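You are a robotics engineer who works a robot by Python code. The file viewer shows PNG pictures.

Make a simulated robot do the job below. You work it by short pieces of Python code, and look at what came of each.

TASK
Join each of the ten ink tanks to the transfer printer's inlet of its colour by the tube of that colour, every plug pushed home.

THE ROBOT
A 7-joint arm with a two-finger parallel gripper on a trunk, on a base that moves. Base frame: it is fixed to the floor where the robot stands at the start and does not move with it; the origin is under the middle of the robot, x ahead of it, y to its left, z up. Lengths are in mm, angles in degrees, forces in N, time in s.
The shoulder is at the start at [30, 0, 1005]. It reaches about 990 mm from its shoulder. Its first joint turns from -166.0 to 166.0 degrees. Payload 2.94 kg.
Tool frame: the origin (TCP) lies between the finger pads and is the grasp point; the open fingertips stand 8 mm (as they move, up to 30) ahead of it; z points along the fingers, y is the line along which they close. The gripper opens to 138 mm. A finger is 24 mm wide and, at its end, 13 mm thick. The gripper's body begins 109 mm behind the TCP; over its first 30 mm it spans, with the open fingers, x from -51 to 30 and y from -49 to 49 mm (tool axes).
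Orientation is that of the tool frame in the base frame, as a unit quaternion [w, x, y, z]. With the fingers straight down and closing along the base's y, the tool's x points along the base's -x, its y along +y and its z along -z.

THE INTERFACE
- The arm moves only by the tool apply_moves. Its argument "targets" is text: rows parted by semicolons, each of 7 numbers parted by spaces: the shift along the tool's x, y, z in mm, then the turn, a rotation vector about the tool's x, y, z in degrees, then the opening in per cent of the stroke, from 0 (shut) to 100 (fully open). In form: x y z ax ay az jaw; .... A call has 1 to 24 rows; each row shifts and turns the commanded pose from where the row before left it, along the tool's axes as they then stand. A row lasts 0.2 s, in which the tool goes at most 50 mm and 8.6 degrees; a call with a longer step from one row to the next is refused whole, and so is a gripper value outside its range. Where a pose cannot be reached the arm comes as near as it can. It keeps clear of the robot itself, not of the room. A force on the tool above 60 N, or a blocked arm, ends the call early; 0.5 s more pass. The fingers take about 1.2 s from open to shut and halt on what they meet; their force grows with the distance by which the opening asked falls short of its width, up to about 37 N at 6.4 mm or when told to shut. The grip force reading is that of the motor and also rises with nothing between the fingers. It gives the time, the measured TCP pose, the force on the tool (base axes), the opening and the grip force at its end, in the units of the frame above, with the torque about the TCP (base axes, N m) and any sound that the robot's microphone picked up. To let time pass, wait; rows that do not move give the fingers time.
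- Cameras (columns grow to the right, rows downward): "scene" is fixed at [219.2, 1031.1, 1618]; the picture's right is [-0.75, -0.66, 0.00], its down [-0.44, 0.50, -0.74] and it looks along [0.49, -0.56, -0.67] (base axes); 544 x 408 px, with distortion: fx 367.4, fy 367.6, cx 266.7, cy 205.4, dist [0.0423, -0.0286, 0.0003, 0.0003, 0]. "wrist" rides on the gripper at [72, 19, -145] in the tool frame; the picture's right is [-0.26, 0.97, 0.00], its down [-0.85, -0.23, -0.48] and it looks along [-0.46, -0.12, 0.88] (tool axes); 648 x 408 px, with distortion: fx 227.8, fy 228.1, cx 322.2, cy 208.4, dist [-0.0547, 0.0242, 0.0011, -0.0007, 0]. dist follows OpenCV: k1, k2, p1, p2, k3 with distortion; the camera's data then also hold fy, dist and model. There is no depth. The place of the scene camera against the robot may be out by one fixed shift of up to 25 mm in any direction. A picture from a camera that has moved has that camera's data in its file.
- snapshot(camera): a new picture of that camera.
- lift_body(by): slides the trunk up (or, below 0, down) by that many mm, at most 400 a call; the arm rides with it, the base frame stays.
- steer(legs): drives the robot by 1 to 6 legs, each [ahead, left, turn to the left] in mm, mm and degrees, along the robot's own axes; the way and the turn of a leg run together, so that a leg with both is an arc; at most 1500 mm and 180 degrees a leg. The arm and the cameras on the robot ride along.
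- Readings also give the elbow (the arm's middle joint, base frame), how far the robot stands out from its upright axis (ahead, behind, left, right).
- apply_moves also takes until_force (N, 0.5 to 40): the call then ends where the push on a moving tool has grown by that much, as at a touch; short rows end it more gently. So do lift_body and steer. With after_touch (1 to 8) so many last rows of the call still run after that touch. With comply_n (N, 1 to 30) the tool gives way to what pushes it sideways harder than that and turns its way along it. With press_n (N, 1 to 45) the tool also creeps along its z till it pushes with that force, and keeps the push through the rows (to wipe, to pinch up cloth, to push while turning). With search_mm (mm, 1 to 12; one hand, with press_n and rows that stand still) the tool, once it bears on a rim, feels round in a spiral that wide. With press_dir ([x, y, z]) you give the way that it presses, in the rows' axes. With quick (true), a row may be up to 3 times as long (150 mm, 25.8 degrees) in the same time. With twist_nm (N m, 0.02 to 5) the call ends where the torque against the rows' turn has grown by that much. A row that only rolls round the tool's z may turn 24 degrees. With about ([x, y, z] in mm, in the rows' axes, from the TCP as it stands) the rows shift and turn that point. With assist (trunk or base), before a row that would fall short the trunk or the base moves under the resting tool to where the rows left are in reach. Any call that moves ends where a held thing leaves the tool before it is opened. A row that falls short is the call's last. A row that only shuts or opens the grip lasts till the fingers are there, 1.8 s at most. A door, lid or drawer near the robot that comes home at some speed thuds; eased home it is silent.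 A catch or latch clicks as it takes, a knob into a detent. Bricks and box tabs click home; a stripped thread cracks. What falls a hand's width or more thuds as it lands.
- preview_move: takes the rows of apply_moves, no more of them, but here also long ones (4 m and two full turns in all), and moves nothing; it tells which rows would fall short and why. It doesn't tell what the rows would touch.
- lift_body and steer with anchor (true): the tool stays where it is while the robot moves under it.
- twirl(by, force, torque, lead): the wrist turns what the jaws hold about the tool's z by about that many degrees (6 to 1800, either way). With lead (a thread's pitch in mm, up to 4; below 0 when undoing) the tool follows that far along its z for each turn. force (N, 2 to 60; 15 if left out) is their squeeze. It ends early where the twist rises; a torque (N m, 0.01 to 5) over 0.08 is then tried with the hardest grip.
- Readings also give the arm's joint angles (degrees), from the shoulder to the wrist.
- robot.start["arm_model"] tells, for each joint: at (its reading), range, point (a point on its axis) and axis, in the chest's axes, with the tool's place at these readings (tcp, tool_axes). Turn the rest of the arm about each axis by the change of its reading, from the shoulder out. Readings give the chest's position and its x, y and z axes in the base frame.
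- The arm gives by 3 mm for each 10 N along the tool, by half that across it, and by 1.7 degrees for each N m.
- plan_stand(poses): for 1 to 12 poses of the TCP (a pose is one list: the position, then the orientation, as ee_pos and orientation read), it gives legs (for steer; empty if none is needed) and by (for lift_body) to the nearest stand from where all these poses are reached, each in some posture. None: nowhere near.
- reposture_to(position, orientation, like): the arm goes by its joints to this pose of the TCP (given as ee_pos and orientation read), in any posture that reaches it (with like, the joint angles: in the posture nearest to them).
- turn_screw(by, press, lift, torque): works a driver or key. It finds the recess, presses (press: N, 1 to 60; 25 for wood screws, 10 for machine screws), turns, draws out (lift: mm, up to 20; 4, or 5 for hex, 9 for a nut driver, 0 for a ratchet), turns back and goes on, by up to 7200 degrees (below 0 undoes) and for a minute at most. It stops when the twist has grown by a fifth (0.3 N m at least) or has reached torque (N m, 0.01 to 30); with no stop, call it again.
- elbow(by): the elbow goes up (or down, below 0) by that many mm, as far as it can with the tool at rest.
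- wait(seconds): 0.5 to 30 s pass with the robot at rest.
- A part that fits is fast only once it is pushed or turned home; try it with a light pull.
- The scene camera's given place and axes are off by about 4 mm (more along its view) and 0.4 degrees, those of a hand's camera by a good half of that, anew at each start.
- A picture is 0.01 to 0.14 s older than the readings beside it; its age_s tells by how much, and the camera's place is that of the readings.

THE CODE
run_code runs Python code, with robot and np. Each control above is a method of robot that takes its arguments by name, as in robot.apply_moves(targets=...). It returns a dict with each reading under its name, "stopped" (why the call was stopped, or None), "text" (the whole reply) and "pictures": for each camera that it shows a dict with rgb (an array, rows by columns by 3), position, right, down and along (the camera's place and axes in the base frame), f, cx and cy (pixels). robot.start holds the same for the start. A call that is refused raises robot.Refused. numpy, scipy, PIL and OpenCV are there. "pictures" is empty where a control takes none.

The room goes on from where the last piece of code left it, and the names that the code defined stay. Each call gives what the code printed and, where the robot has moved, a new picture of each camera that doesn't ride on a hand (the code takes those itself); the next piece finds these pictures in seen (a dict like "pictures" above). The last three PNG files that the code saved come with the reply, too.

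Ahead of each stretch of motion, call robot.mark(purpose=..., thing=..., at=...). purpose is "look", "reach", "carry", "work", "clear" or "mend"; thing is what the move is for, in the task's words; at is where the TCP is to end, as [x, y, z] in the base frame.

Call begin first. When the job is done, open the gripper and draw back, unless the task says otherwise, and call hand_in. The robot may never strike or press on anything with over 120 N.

Request:
begin()

```text
The code runs in /workdir/runs/start0.
clock: 0.0
ee_pos: [281.9, 321.0, 1210.3]
orientation: [0.0, 0.0, 1.0, 0.0]
wrist_force: [0.6, 0.6, 0.3]
torque: [-0.04, 0.01, 0.02]
finger_gap: 137.8
finger_force: 0.0
joint angles: [-17.5, 8.8, 41.7, 68.1, -6.1, 105.2, 57.2]
elbow: [99.8, 46.0, 1357.5]
trunk travel left (down, up): [-225.0, 229.0]
robot x, y, heading: [3.7, 0.8, 0.1]
stands out: [332.0, 283.0, 413.0, 283.0]
chest position: [0.4, -0.5, 1004.1]
chest axes: [[1.0, 0.0, 0.0], [0.0, 1.0, 0.0], [0.0, 0.0, 1.0]]
at 0 s; pictures: scene
```

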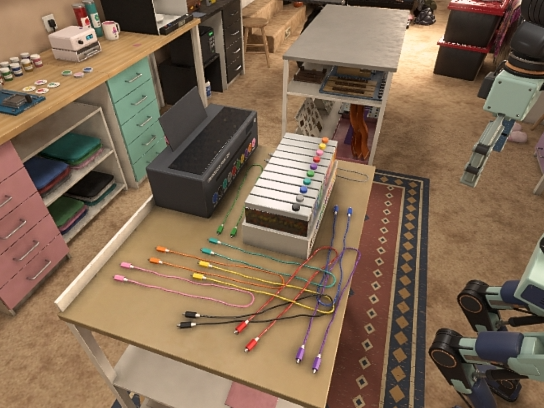

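```python
import numpy as np, cv2
from PIL import Image
print(robot.start.keys())
print(robot.start['arm_model'])
s=robot.snapshot(camera='scene'); w=robot.snapshot(camera='wrist')
print(s['text'])
ps=s['pictures']['scene']; pw=w['pictures']['wrist']
print({k:v for k,v in ps.items() if k!='rgb'})
print({k:v for k,v in pw.items() if k!='rgb'})
def save(img,name,scale=2,box=None):
    if box is not None: img=img[box[1]:box[3],box[0]:box[2]]
    Image.fromarray(cv2.resize(img,None,fx=scale,fy=scale,interpolation=cv2.INTER_CUBIC)).save(name)
save(ps['rgb'],'s.png',4,(50,70,400,400))
save(pw['rgb'],'w.png',2)
```

```text
dict_keys(['stopped', 'text', 'clock', 'ee_pos', 'orientation', 'wrist_force', 'torque', 'finger_gap', 'finger_force', 'joint angles', 'elbow', 'trunk travel left (down, up)', 'robot x, y, heading', 'stands out', 'chest position', 'chest axes', 'pictures', 'arm_model'])
{'at': [-17.45, 8.83, 41.69, 68.05, -6.07, 105.23, 57.21], 'range': [[-164.0, 164.0], [-84.0, 118.0], [-147.0, 147.0], [2.0, 147.0], [-164.0, 164.0], [-115.0, 115.0], [-172.0, 172.0]], 'point': [[30.0, 0.0, -140.0], [30.0, 0.0, 0.0], [45.8, 5.0, 106.7], [100.0, 45.9, 351.8], [156.7, 127.2, 414.1], [281.1, 320.2, 476.7], [281.1, 320.2, 406.7]], 'axis': [[0.0, 0.0, -1.0], [-0.2999, 0.954, 0.0], [0.1465, 0.046, 0.9881], [-0.851, 0.5152, 0.1021], [0.5226, 0.811, 0.263], [-0.8406, 0.5416, 0.0001], [0.0001, 0.0003, -1.0]], 'slides': [False, False, False, False, False, False, False], 'tcp': [281.1, 320.3, 204.7], 'tool_axes': [[-1.0, 0.0001, -0.0001], [0.0001, 1.0, 0.0003], [0.0001, 0.0003, -1.0]]}
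taken
{'position': array([ 219.2, 1031.1, 1618. ]), 'right': array([-0.7524, -0.6588,  0.    ]), 'down': array([-0.4395,  0.502 , -0.7449]), 'along': array([ 0.4907, -0.5604, -0.6672]), 'f': 367.4, 'cx': 266.7, 'cy': 205.4, 'fy': 367.6, 'dist': array([ 0.0423, -0.0286,  0.0003,  0.0003,  0.    ]), 'model': 'radial', 'age_s': 0.059}
{'position': array([ 210.3,  341.1, 1355.2]), 'right': array([2.616e-01, 9.652e-01, 5.000e-04]), 'down': array([ 0.8486, -0.2303,  0.4762]), 'along': array([ 0.4598, -0.1241, -0.8794]), 'f': 227.8, 'cx': 322.2, 'cy': 208.4, 'fy': 228.1, 'dist': array([-0.0547,  0.0242,  0.0011, -0.0007,  0.    ]), 'model': 'radial', 'age_s': 0.028}
at 0 s; pictures: s.png, w.png
```

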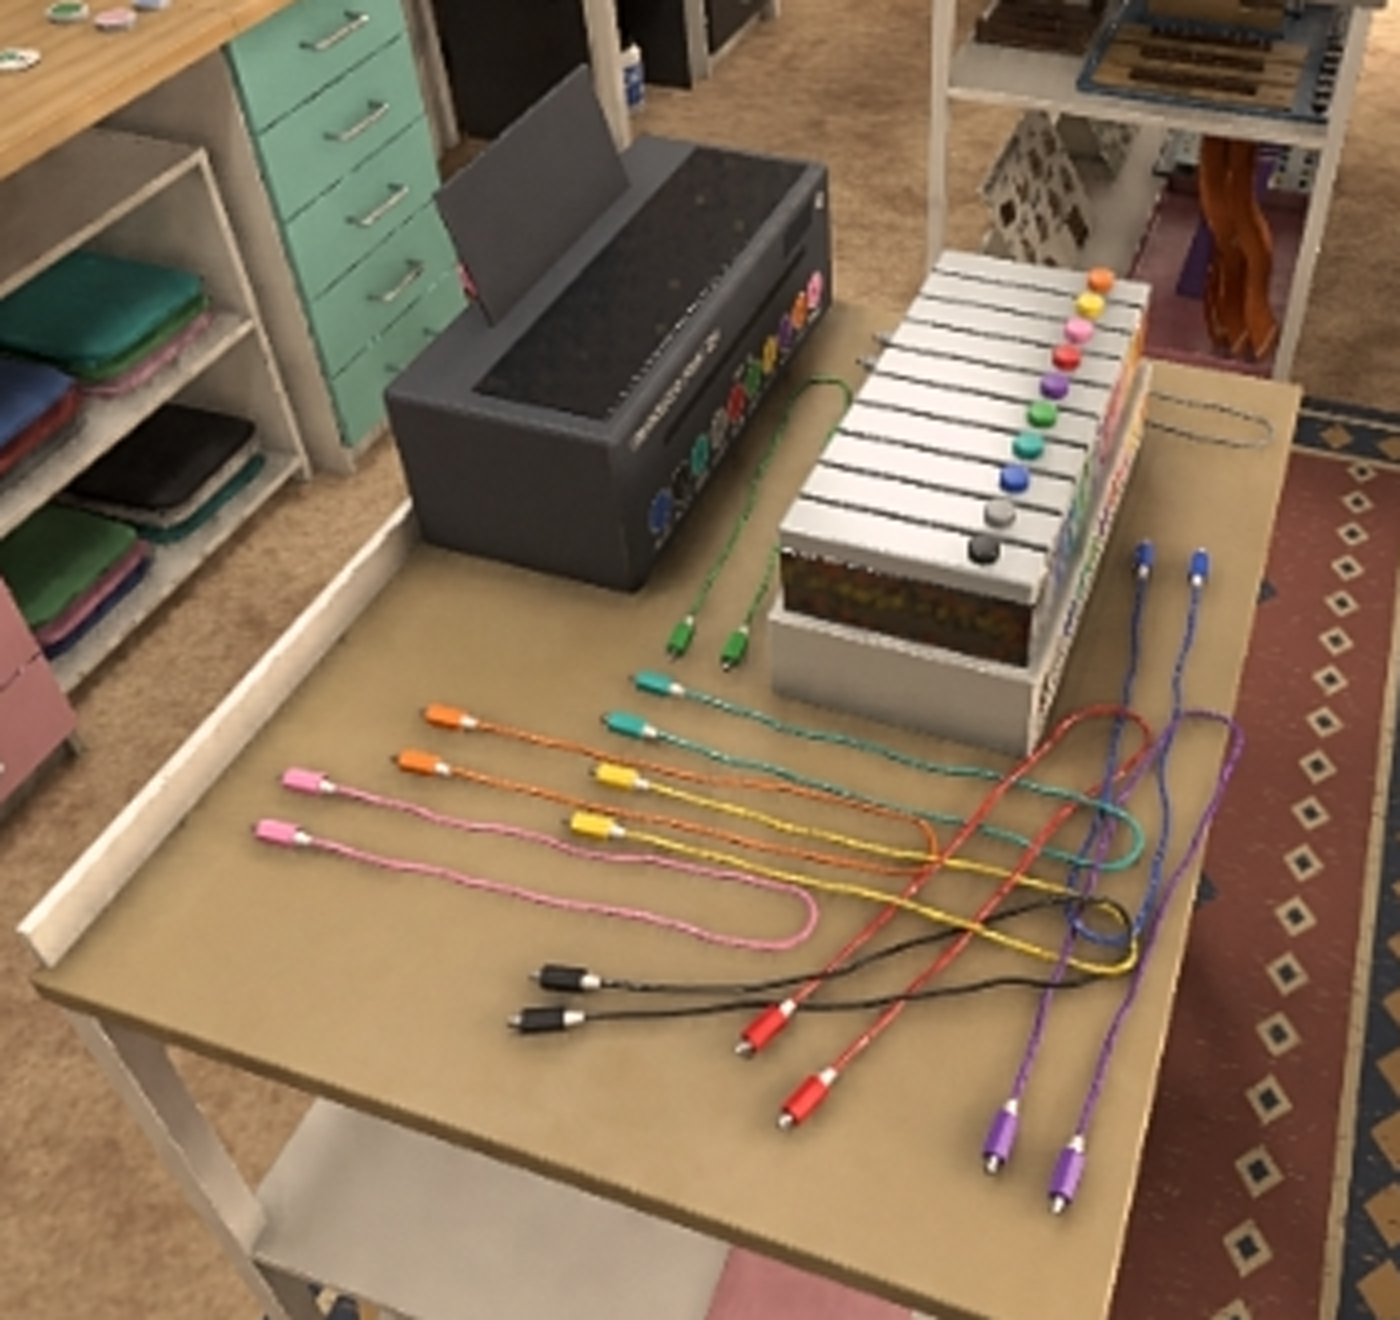

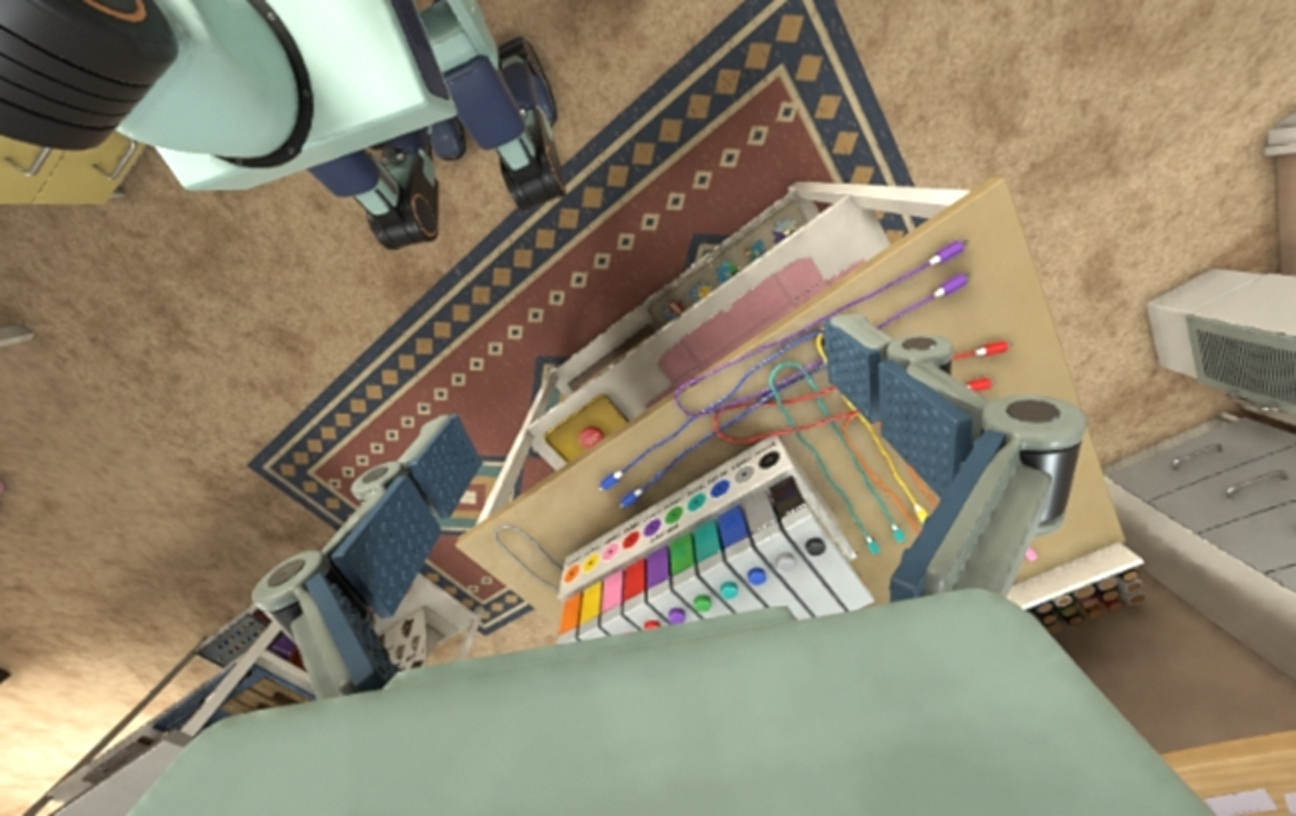

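```python
from scipy.spatial.transform import Rotation as Rot
np.set_printoptions(precision=2,suppress=True,linewidth=150)
def K(p): return np.array([[p['f'],0,p['cx']],[0,p['fy'],p['cy']],[0,0,1.]])
def CR(p):
    M=np.array([p['right'],p['down'],p['along']]).T
    U,_,Vt=np.linalg.svd(M); return U@Vt
def ray(p,u,v):
    n=cv2.undistortPointsIter(np.array([[[u,v]]],float),K(p),np.array(p['dist']),None,None,(3,50,1e-9))[0,0]
    d=CR(p)@np.array([n[0],n[1],1]); return d/np.linalg.norm(d)
def proj(p,P):
    P=np.atleast_2d(np.array(P,float)); c=(P-p['position'])@CR(p)
    uv,_=cv2.projectPoints(c.reshape(-1,1,3),np.zeros(3),np.zeros(3),K(p),np.array(p['dist']))
    return uv.reshape(-1,2) if len(P)>1 else uv.reshape(2)
def onz(p,u,v,z):
    d=ray(p,u,v); return p['position']+d*(z-p['position'][2])/d[2]
def onplane(p,u,v,P0,n):
    d=ray(p,u,v); return p['position']+d*((P0-p['position'])@n)/(d@n)
def tri(obs):
    A=np.zeros((3,3));b=np.zeros(3)
    for p,u,v in obs:
        d=ray(p,u,v);M=np.eye(3)-np.outer(d,d);A+=M;b+=M@p['position']
    X=np.linalg.solve(A,b)
    return X,[np.round(proj(p,X)-[u,v],1) for p,u,v in obs]
def crop(p,name,box,scale,marks=None,grid=10):
    img=p['rgb'][box[1]:box[3],box[0]:box[2]]
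    im=cv2.resize(img,None,fx=scale,fy=scale,interpolation=cv2.INTER_CUBIC).copy()
    if grid:
        for x in range((box[0]//grid+1)*grid,box[2],grid):
            X=int((x-box[0]+.5)*scale); cv2.line(im,(X,0),(X,8),(255,255,0),1); cv2.putText(im,str(x),(X-12,20),0,.38,(255,255,0),1)
        for y in range((box[1]//grid+1)*grid,box[3],grid):
            Y=int((y-box[1]+.5)*scale); cv2.line(im,(0,Y),(8,Y),(255,255,0),1); cv2.putText(im,str(y),(10,Y+4),0,.38,(255,255,0),1)
    if marks is not None:
        for m in np.atleast_2d(marks):
            X=int((m[0]-box[0]+.5)*scale);Y=int((m[1]-box[1]+.5)*scale)
            cv2.drawMarker(im,(X,Y),(0,255,255),cv2.MARKER_CROSS,9,1)
    Image.fromarray(im).save(name)
ps0,pw0=ps,pw
crop(pw,'a.png',(225,170,445,330),6)
crop(ps,'b.png',(190,120,380,260),7)
crop(ps,'c.png',(100,220,370,385),5)
```

```text
at 0 s; pictures: a.png, b.png, c.png
```

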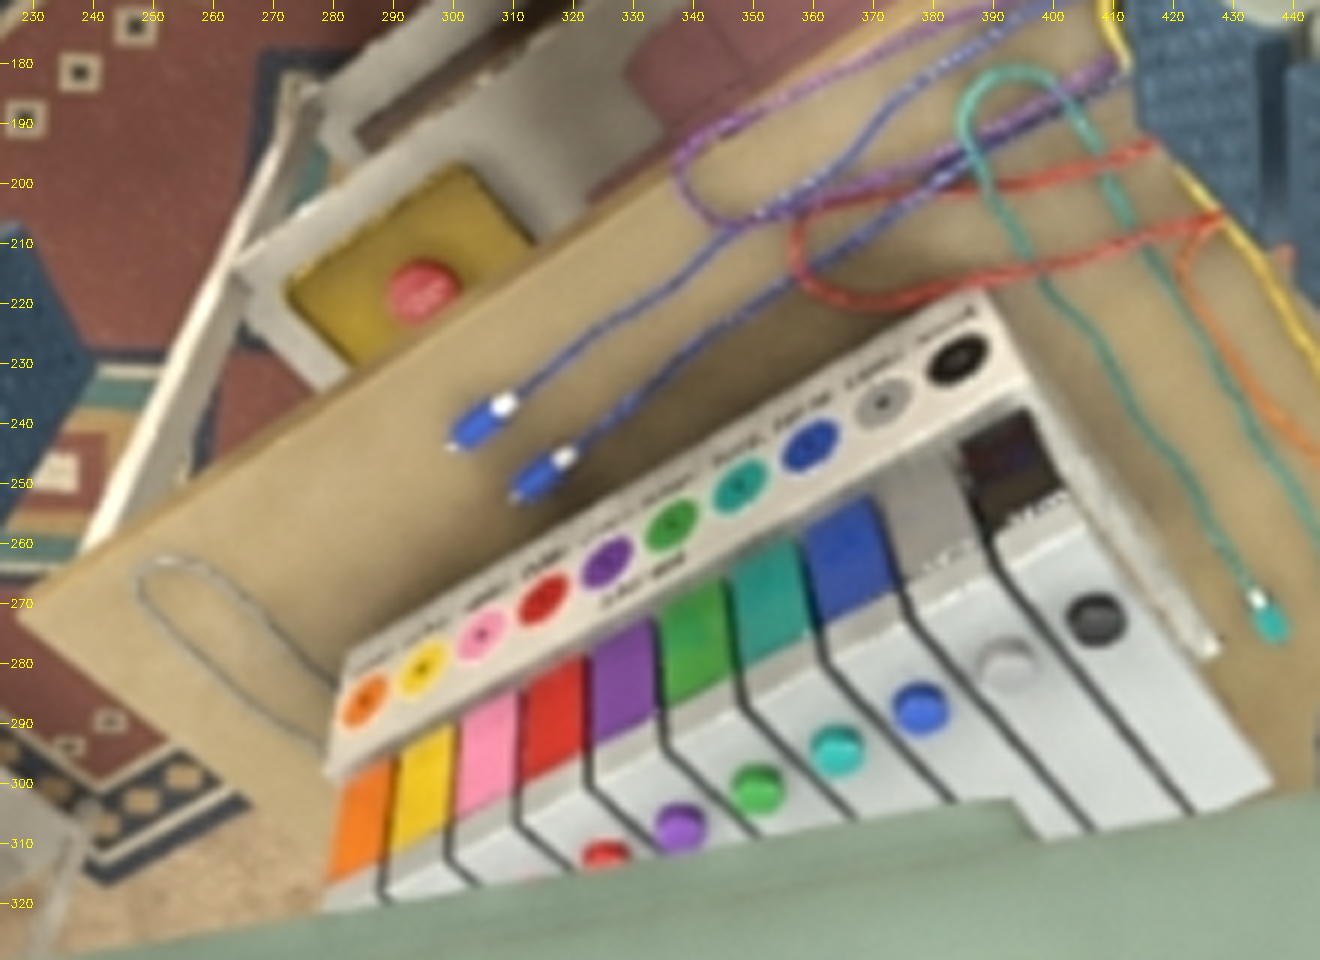

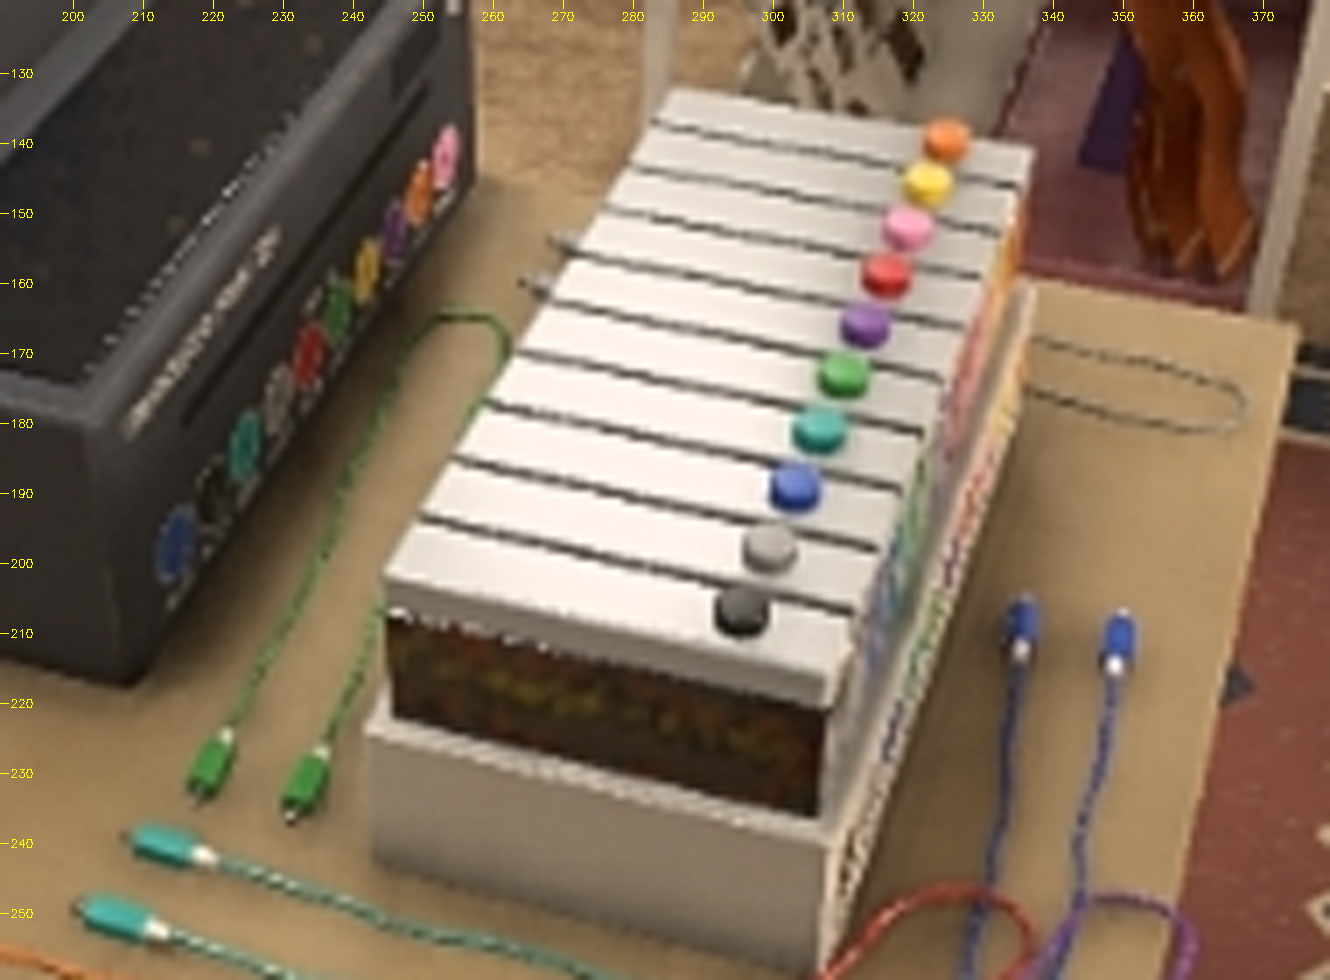

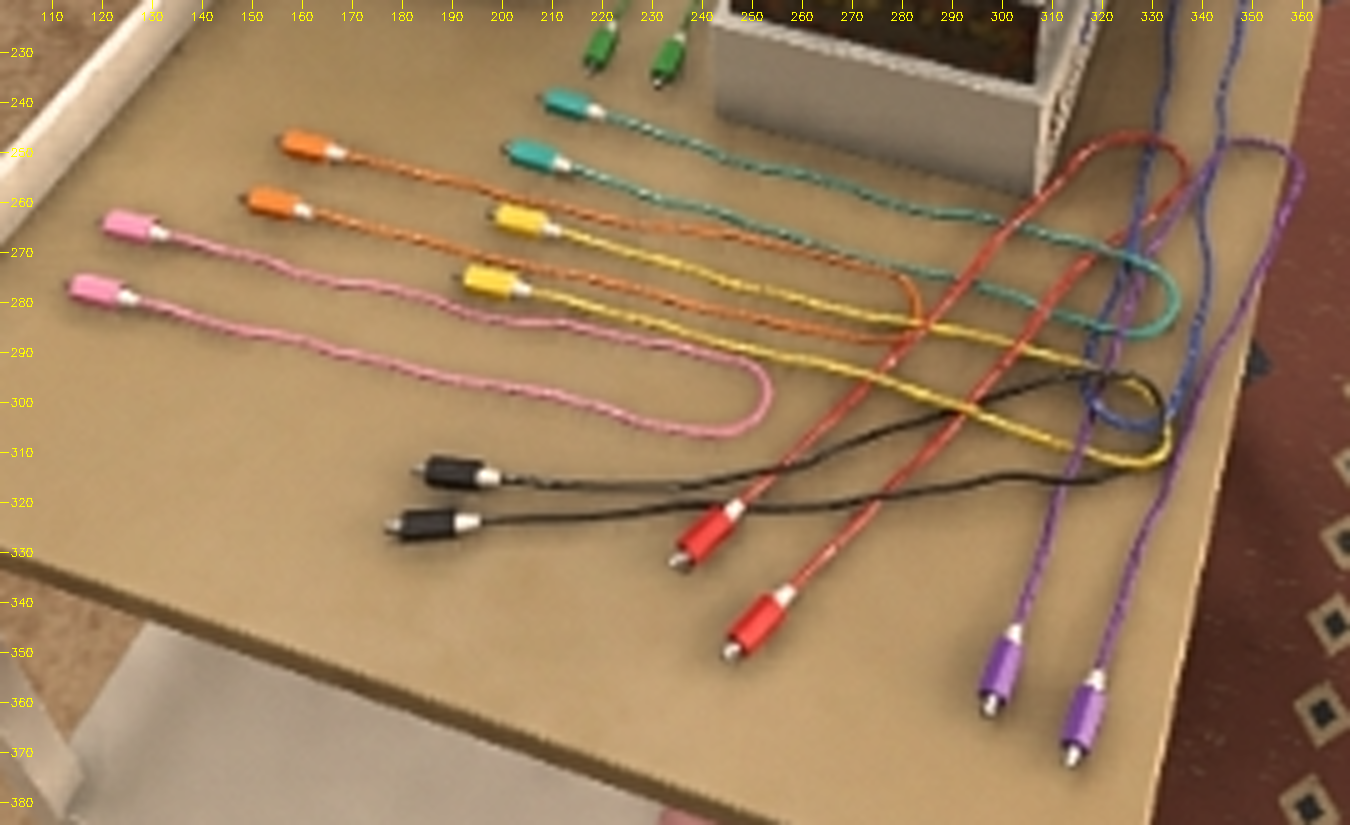

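```python
pairs={'blueA_w':((348.9,214.5),(308.4,236.8)),'blueB_w':((335.4,212.3),(318.6,245.5)),
'capblack':((295.4,205.8),(407.3,273.2)),'capblue':((303.2,188.3),(377.8,288.0)),'capgreen':((310,172.3),(350.8,301.4)),
'tablecorner':((375,166),(227.5,272)),'tealw':((218.7,241.7),(434,269.2)),
'rackcorner_top':((244.5,201.5),(436.3,299.8)),
'purpA':((319.3,355.5),(467.2,129.6)),'purpB':((302.8,346),(469.5,146.0))}
for k,(a,b) in pairs.items():
    print(k,*tri([(ps,*a),(pw,*b)]))
crop(pw,'a.png',(420,80,590,310),5)
```

```text
blueA_w [592.58 194.37 790.22] [array([0.4, 0.8]), array([-0.,  1.])]
blueB_w [631.15 215.72 791.54] [array([0.4, 0.8]), array([-0. ,  0.9])]
capblack [639.64 433.27 961.8 ] [array([0.4, 1.1]), array([0. , 1.3])]
capblue [670.24 358.64 960.4 ] [array([0.2, 0.8]), array([-0.,  1.])]
capgreen [701.06 284.36 959.56] [array([0.2, 0.8]), array([-0.1,  1. ])]
tablecorner [ 670.74 -122.97  775.9 ] [array([0.2, 0.6]), array([-0.1,  0.7])]
tealw [822.64 560.67 796.44] [array([0.2, 0.4]), array([0. , 0.4])]
rackcorner_top [762.68 502.24 953.86] [array([0.1, 0.4]), array([0. , 0.4])]
purpA [388.6  652.12 800.99] [array([1.2, 1.4]), array([0. , 1.7])]
purpB [430.52 658.88 800.67] [array([1.1, 1.4]), array([0. , 1.6])]
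at 0 s; pictures: a.png
```

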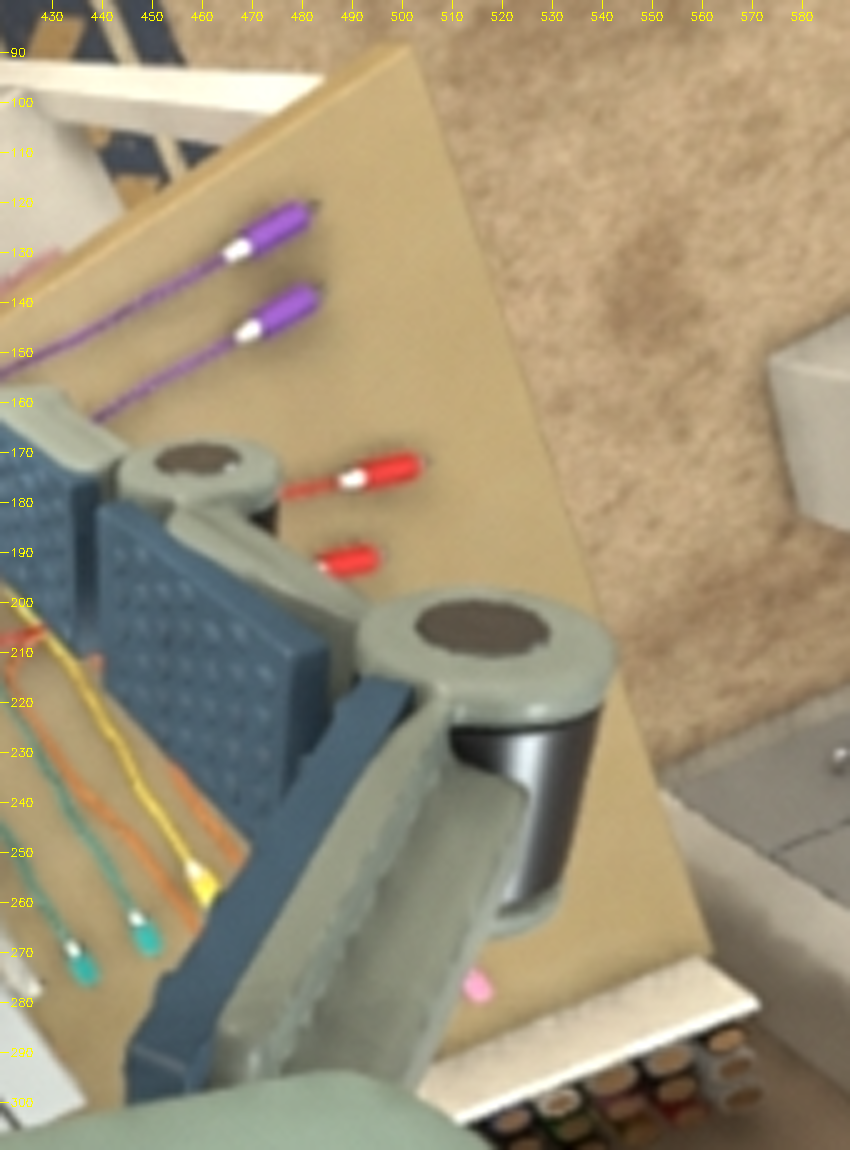

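```python
th=np.radians(22.3)
E1=np.array([np.cos(th),np.sin(th),0]);E2=np.array([-np.sin(th),np.cos(th),0]);EZ=np.array([0,0,1.])
TF=np.array([E1,E2,EZ])
def T(P): return np.array(P)@TF.T
def B(p): return np.array(p,float)@TF
for n,uv in {'pr_frontleft_bot':(208.5,217.3),'pr_backleft_bot':(154.5,205),'pr_frontright_bot':(257.5,145.5),'rack_fl_bot':(306.8,258),'rack_bl_bot':(243,242.5),'tab_bl':(58.5,315),'tab_fr':(375,166),'tab_f':(330,382)}.items():
    print(n,T(onz(ps,*uv,787)))
Pf=onz(ps,208.5,217.3,787)
for n,uv in {'top_fl':(203,179),'top_fr':(256.5,111),'blue':(214.8,197),'teal':(224.6,183.3),'red':(233.7,170),'pink':(253.2,142.2)}.items():
    print(n,T(onplane(ps,*uv,Pf,E1)))
Pr=onz(ps,306.8,258,787)
for n,uv in {'orange':(285.2,286.2),'yellow':(294.6,280.7),'pink':(304.7,275.2),'grey':(371.6,236.4),'black':(384,229.2),'bl':(387.7,216.5),'tl':(396,234)}.items():
    print(n,T(onplane(pw,*uv,Pr,E1)))
crop(ps,'a.png',(440,10,544,200),6)
def ortho(p,name,z,ur=(550,1400),vr=(-420,600),res=1.2):
    us=np.arange(ur[1],ur[0],-1/res);vs=np.arange(vr[1],vr[0],-1/res)
    V,U=np.meshgrid(vs,us)
    P=B(np.stack([U.ravel(),V.ravel(),np.full(U.size,z)],1))
    uv=proj(p,P).astype(np.float32).reshape(U.shape+(2,))
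    im=cv2.remap(p['rgb'],uv[...,0],uv[...,1],cv2.INTER_CUBIC)
    for u in range((ur[0]//50+1)*50,ur[1],50):
        y=int((ur[1]-u)*res);cv2.line(im,(0,y),(10,y),(255,255,0),1);cv2.putText(im,str(u),(12,y+4),0,.4,(255,255,0),1)
    for v in range((vr[0]//50+1)*50,vr[1],50):
        x=int((vr[1]-v)*res);cv2.line(im,(x,0),(x,10),(255,255,0),1);cv2.putText(im,str(v),(x-12,22),0,.4,(255,255,0),1)
    Image.fromarray(im).save(name)
ortho(ps,'b.png',795)
```

```text
pr_frontleft_bot [1055.78  109.85  787.  ]
pr_backleft_bot [1254.42  114.1   787.  ]
pr_frontright_bot [1051.03 -345.92  787.  ]
rack_fl_bot [709.4  172.79 787.  ]
rack_bl_bot [908.12 176.58 787.  ]
tab_bl [1257.24  554.52  787.  ]
tab_fr [ 575.24 -355.52  787.  ]
tab_f [575.41 497.   787.  ]
top_fl [1055.78  109.25  944.37]
top_fr [1055.78 -355.05  936.92]
blue [1055.78   52.27  827.66]
teal [1055.78  -27.35  825.61]
red [1055.78 -108.76  825.82]
pink [1055.78 -310.3   823.02]
orange [ 709.4  -212.24  822.81]
yellow [ 709.4  -171.45  822.48]
pink [ 709.4  -128.95  824.07]
grey [709.4  117.94 825.06]
black [709.4  158.51 825.48]
bl [709.4  183.21 781.17]
tl [709.4  182.39 869.81]
at 0 s; pictures: a.png, b.png
```

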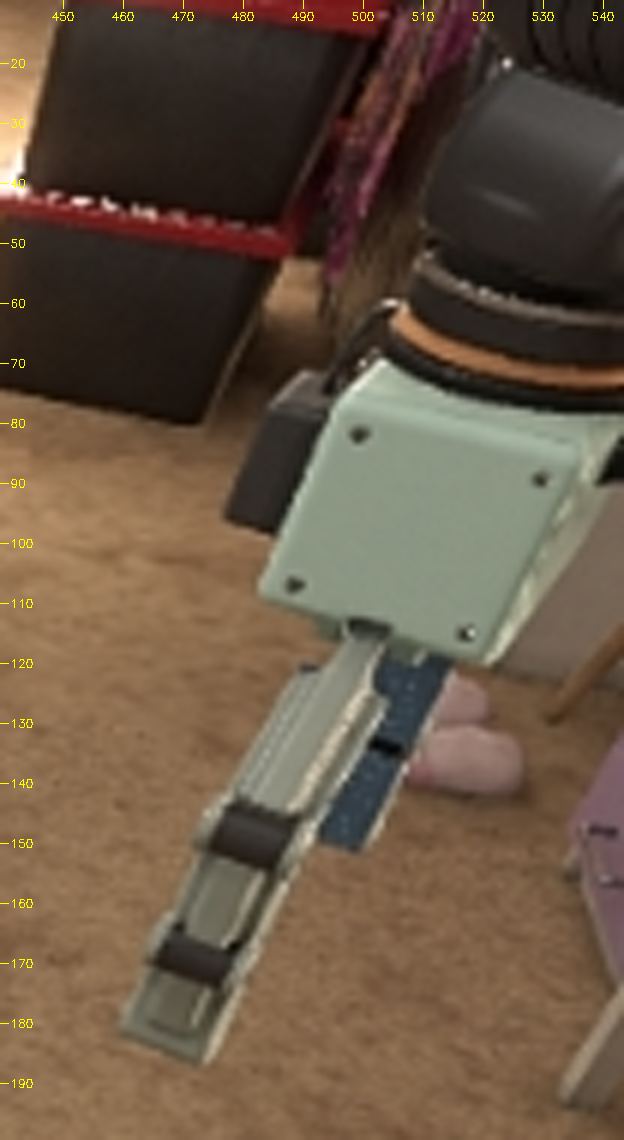

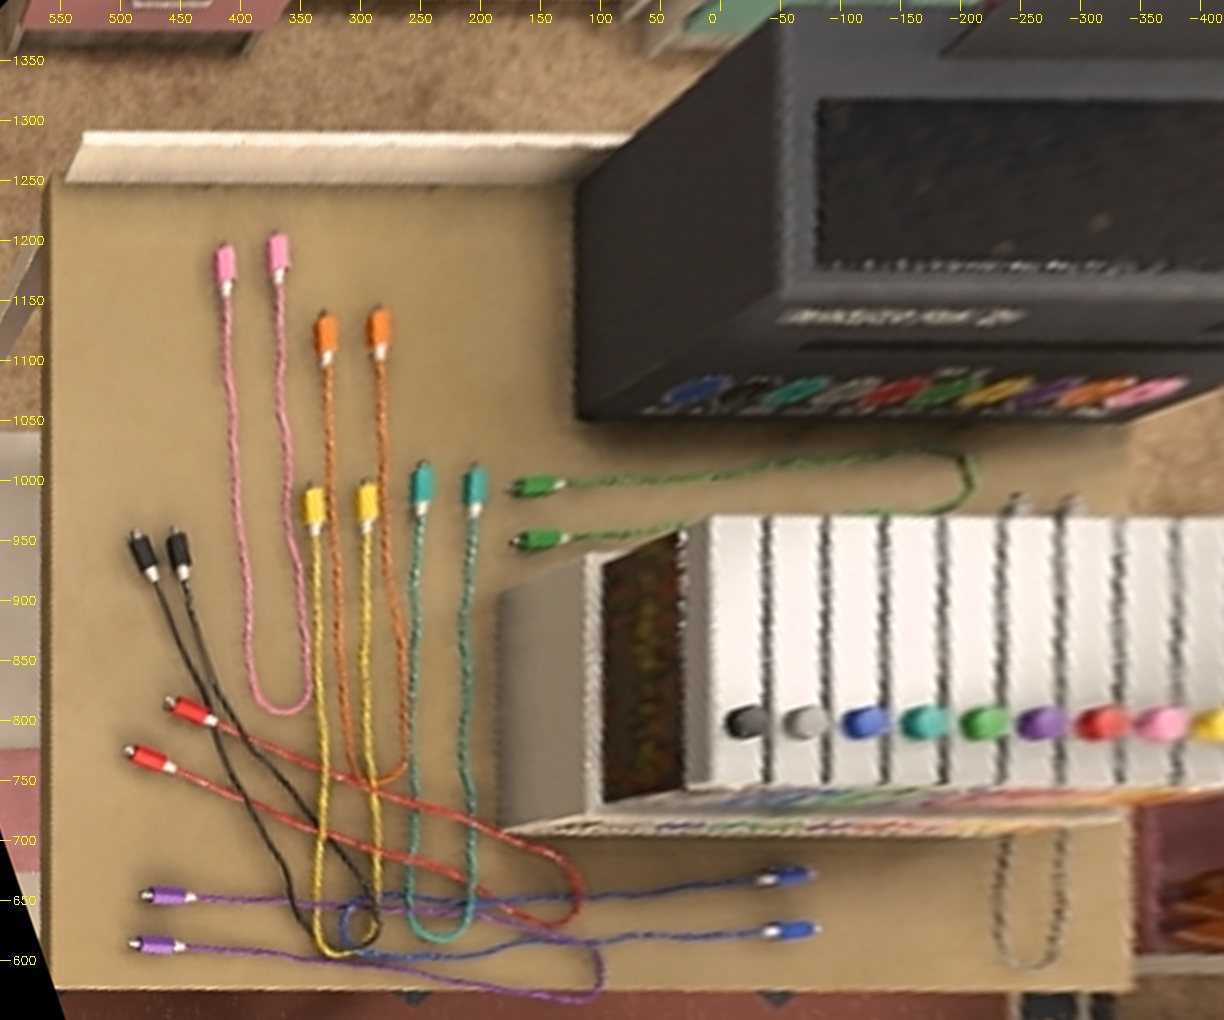

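```python
crop(pw,'a.png',(120,0,420,280),4,grid=20)
crop(ps,'b.png',(300,230,544,408),5,grid=20)
for n,uv in {'shelf1_r':(263,213),'shelf1_l':(424,98),'shelf2_r':(276,184),'shelf2_l':(397,93)}.items():
    print(n,[T(onplane(pw,*uv,B([u,0,0]),E1)) for u in (575,600,620)])
for n,uv in {'wheelR':(203,123),'wheelL':(268,104)}.items():
    print(n,[onz(pw,*uv,z) for z in (0,80,160)])
print(robot.preview_move(targets='0 0 0 0 0 0 100')['text'])
```

```text
shelf1_r [array([ 575.  , -308.53,  421.27]), array([ 600.  , -362.74,  328.24]), array([ 620.  , -406.11,  253.83])]
shelf1_l [array([575.  , 509.15, 454.72]), array([600.  , 536.38, 365.03]), array([620.  , 558.16, 293.28])]
shelf2_r [array([ 575.  , -313.51,   55.43]), array([ 600.  , -368.22,  -74.03]), array([ 620.  , -411.99, -177.6 ])]
shelf2_l [array([575.  , 521.59,  82.84]), array([600.  , 550.06, -43.89]), array([ 620.  ,  572.84, -145.28])]
wheelR [array([ 205.11, -361.91,    0.  ]), array([ 205.42, -320.41,   80.  ]), array([ 205.72, -278.91,  160.  ])]
wheelL [array([213.45,  33.46,   0.  ]), array([213.27,  51.62,  80.  ]), array([213.08,  69.78, 160.  ])]
every row is in reach
at 0 s; pictures: scene, a.png, b.png
```

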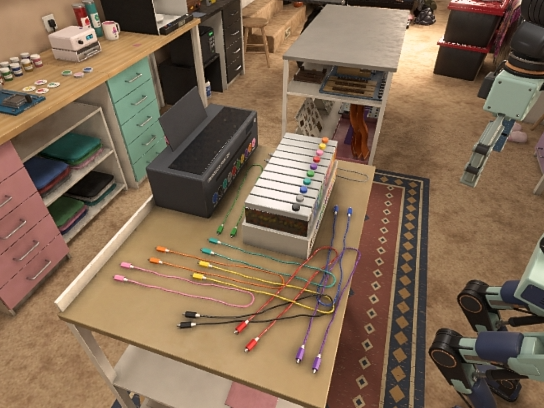

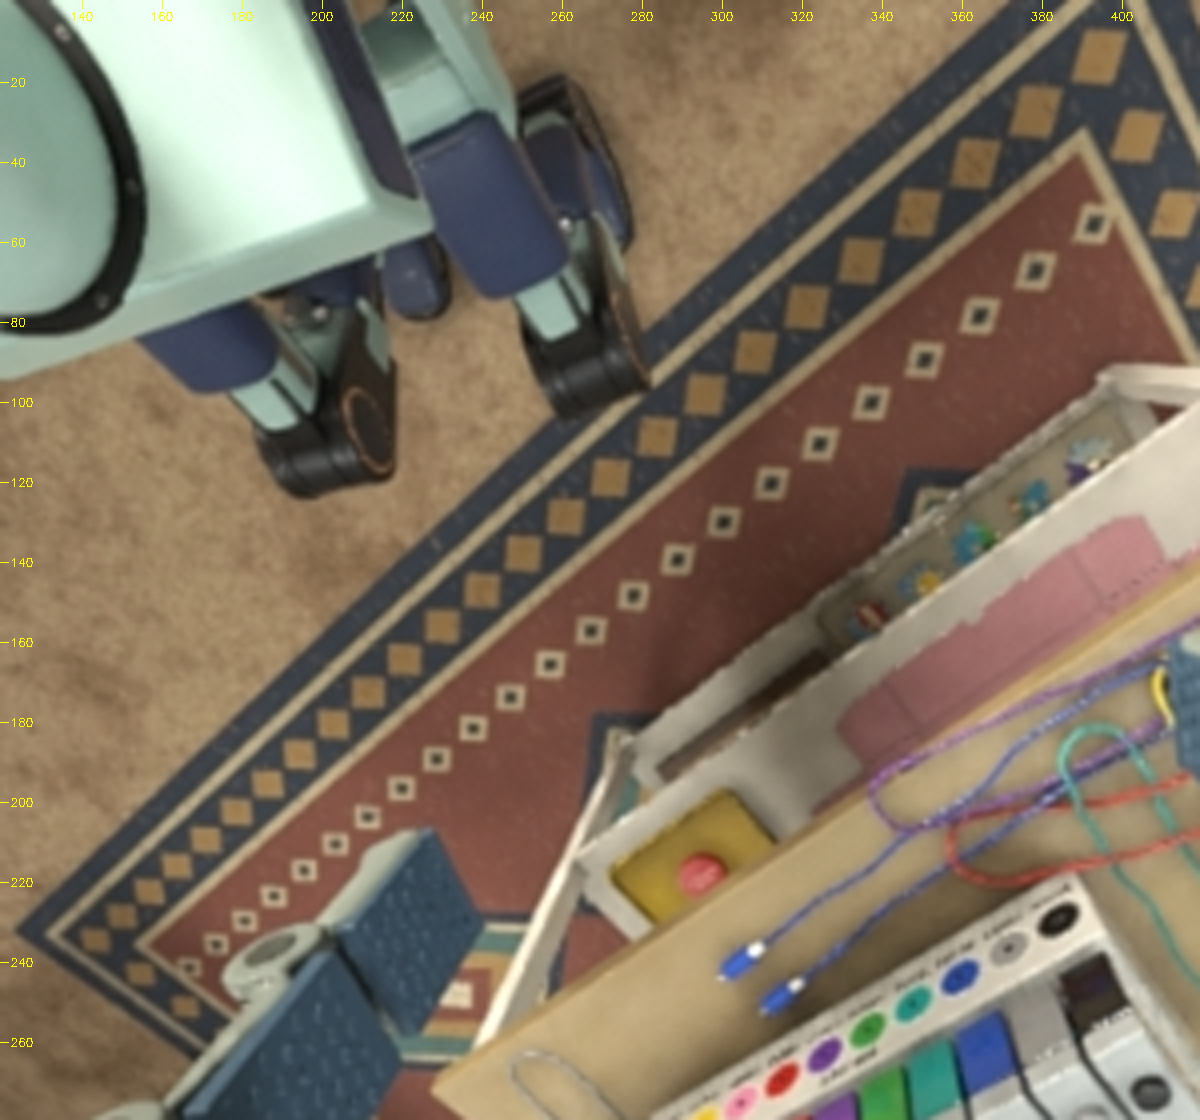

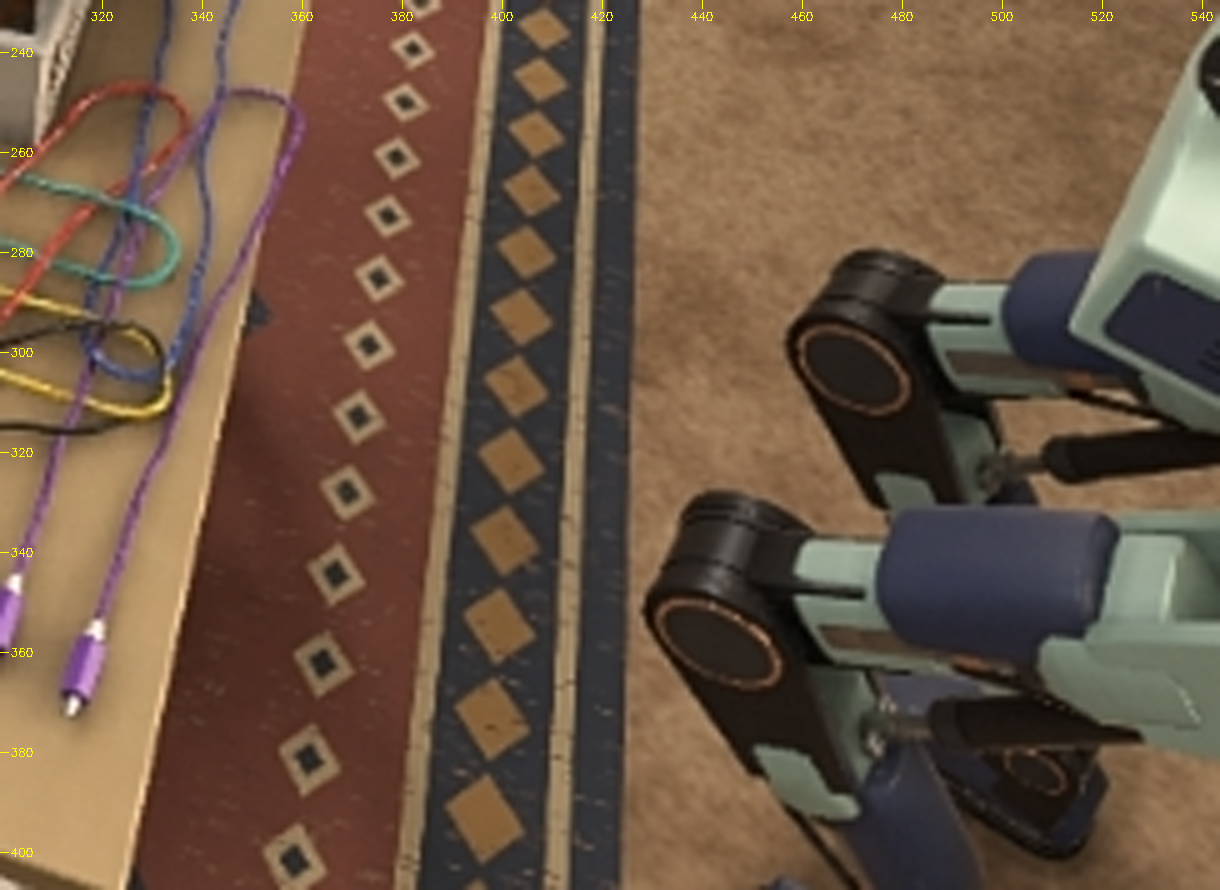

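```python
a=onz(pw,227.8,272,787);b=onz(pw,502,89.5,787);c=onz(pw,562,270,787)
print(T(a),T(b),T(c),np.degrees(np.arctan2(-(b-a)[0],(b-a)[1])))
def q2R(q): return Rot.from_quat([q[1],q[2],q[3],q[0]]).as_matrix()
def R2q(R):
    q=Rot.from_matrix(R).as_quat(); return [float(q[3]),float(q[0]),float(q[1]),float(q[2])]
def toolR(yaw,tilt,roll=0):
    # yaw: way the plug points, in table axes (deg); tilt: fingers lean forward
    y=np.radians(yaw);t=np.radians(tilt)
    f=np.cos(y)*E1+np.sin(y)*E2
    z=-np.cos(t)*EZ+np.sin(t)*f; x=-np.cos(t)*f-np.sin(t)*EZ
    R=np.array([x,np.cross(z,x),z]).T
    return Rot.from_rotvec(f*np.radians(roll)).as_matrix()@R
print(toolR(-22.3,0))
for n,(p,R) in {'printer':([1030,-20,850],toolR(0,12)),'pink':([1170,370,815],toolR(0,42))}.items():
    print(n,robot.plan_stand(poses=[list(B(p))+R2q(R)])['text'])
```

```text
[ 567.95 -353.07  787.  ] [573.21 559.74 787.  ] [1262.68  559.7   787.  ] 21.969937605684358
[[-1.  0.  0.]
 [ 0.  1.  0.]
 [ 0.  0. -1.]]
printer legs: [[300.0, 0.0, 0.0]]
by: 100.0
pink legs: [[300.0, 1050.0, 0.0]]
by: 0.0
at 0 s; pictures: scene
```

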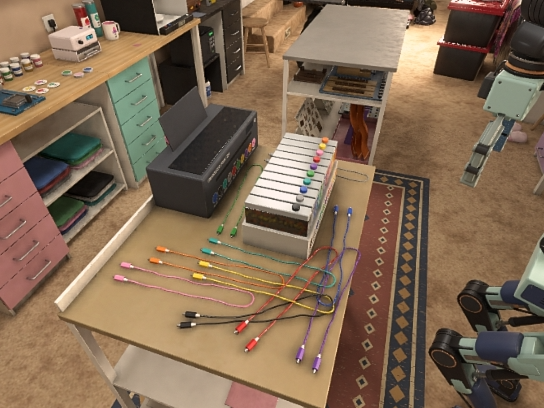

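```python
th=np.radians(22.0)
E1=np.array([np.cos(th),np.sin(th),0]);E2=np.array([-np.sin(th),np.cos(th),0]);TF=np.array([E1,E2,EZ])
def show(r):
    R=q2R(r['orientation'])
    print('t',r['clock'],'stop',r['stopped'],'TCP(T)',T(r['ee_pos']),'F(T)',T(r['wrist_force']),'tq',r['torque'],'gap',r['finger_gap'],'ff',r['finger_force'])
    print('  joints',r['joint angles'],'elbow',T(r['elbow']),'chest',T(r['chest position']),'base',r['robot x, y, heading'],'out',r['stands out'])
robot.mark(purpose='reach',thing='green tube plug',at=list(B([570,320,1310])))
r=robot.steer(legs=[[268.6,52.2,22.0]]);show(r)
r=robot.lift_body(by=100);show(r)
print(r['text'])
w=robot.snapshot(camera='wrist');pw1=w['pictures']['wrist'];save(pw1['rgb'],'w.png',2)
```

```text
t 2.0 stop None TCP(T) [ 550.38  326.5  1209.8 ] F(T) [-0.17  0.39 -0.4 ] tq [0.01, -0.01, 0.0] gap 137.8 ff 0.0
  joints [-17.5, 8.8, 41.7, 68.0, -6.1, 105.3, 57.2] elbow [ 373.21   47.88 1355.2 ] chest [ 273.04    2.28 1004.8 ] base [254.2, 101.5, 22.6] out [332.0, 283.0, 413.0, 283.0]
t 3.8 stop None TCP(T) [ 549.99  324.18 1309.4 ] F(T) [-0.22  0.52  0.1 ] tq [0.01, 0.01, -0.01] gap 137.8 ff 0.1
  joints [-17.3, 8.8, 41.9, 68.0, -6.1, 105.3, 57.2] elbow [ 372.03   50.3  1454.5 ] chest [ 272.91    2.77 1104.7 ] base [252.4, 103.0, 22.7] out [332.0, 283.0, 413.0, 283.0]
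clock: 3.8
ee_pos: [388.5, 506.6, 1309.4]
orientation: [0.0, -0.196, 0.981, 0.0]
wrist_force: [-0.4, 0.4, 0.1]
torque: [0.01, 0.01, -0.01]
finger_gap: 137.8
finger_force: 0.1
joint angles: [-17.3, 8.8, 41.9, 68.0, -6.1, 105.3, 57.2]
elbow: [326.1, 186.0, 1454.5]
trunk travel left (down, up): [-325.0, 129.0]
robot x, y, heading: [252.4, 103.0, 22.7]
stands out: [332.0, 283.0, 413.0, 283.0]
chest position: [252.0, 104.8, 1104.7]
chest axes: [[0.9228, 0.3852, 0.0], [-0.3852, 0.9228, 0.0], [0.0, 0.0, 1.0]]
at 4 s; pictures: scene, w.png
```

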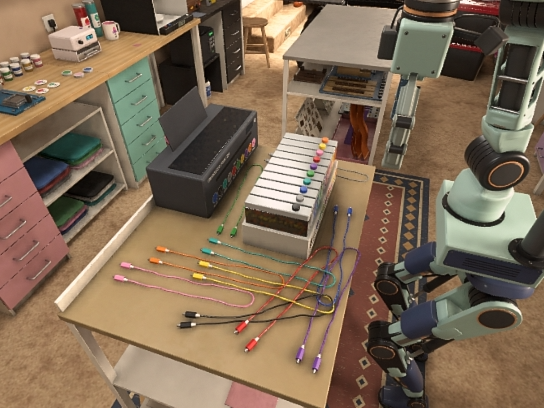

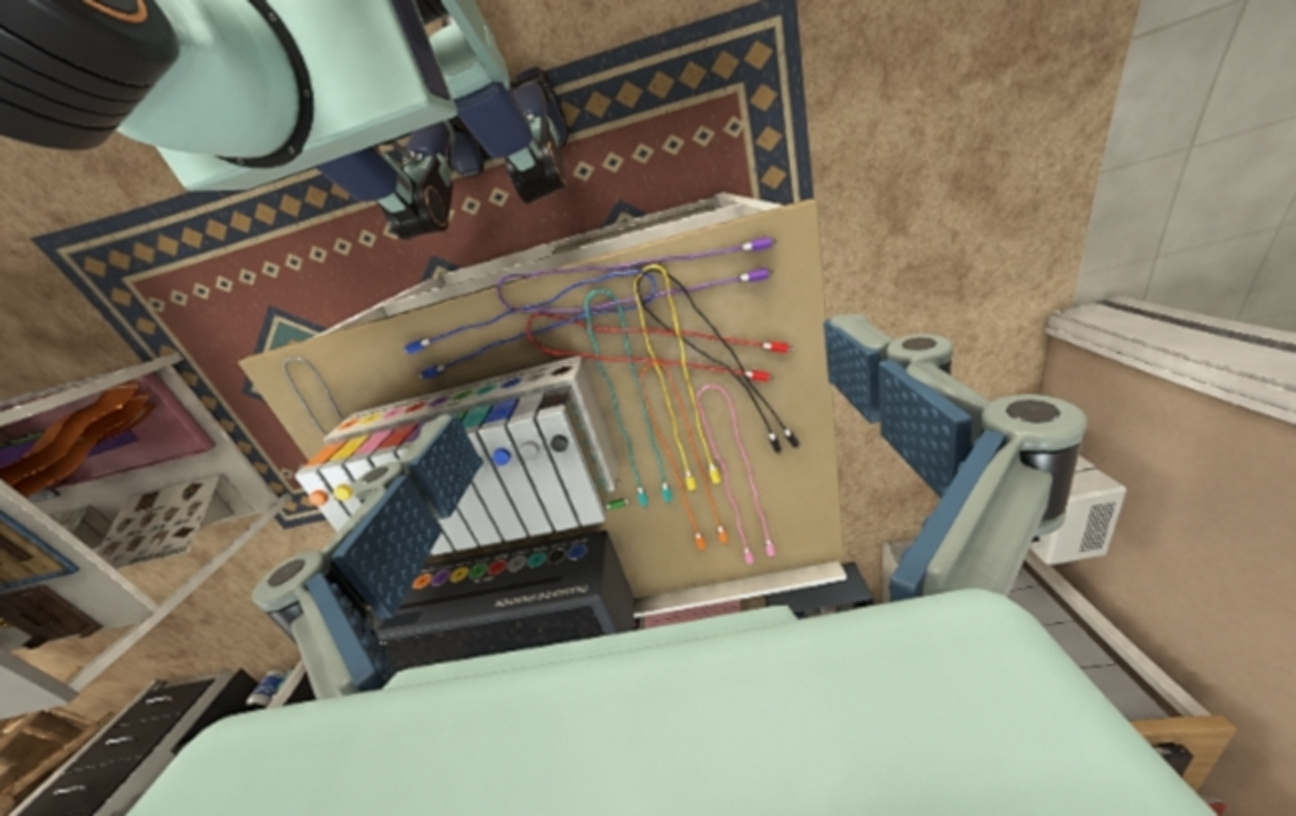

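```python
ps1=seen['scene']
def pose(r): return np.array(r['ee_pos'],float),q2R(r['orientation'])
P,R=pose(r); last=r
pts=np.array([[72,19,-145],[0,0,0],[30,49,-109],[-30,49,-109],[-51,0,-109],[30,-49,-109],[12,69,8],[-12,69,8],[12,-69,8],[-12,-69,8]])
m=proj(ps1,P+pts@R.T);print(m)
crop(ps1,'a.png',(365,0,510,180),7,marks=m)
```

```text
[[496.12  51.15]
 [405.12 136.97]
 [449.92  85.09]
 [400.37  79.13]
 [387.23  63.51]
 [448.13  57.59]
 [409.65 167.04]
 [392.5  164.  ]
 [413.58 121.92]
 [398.99 119.78]]
at 4 s; pictures: a.png
```

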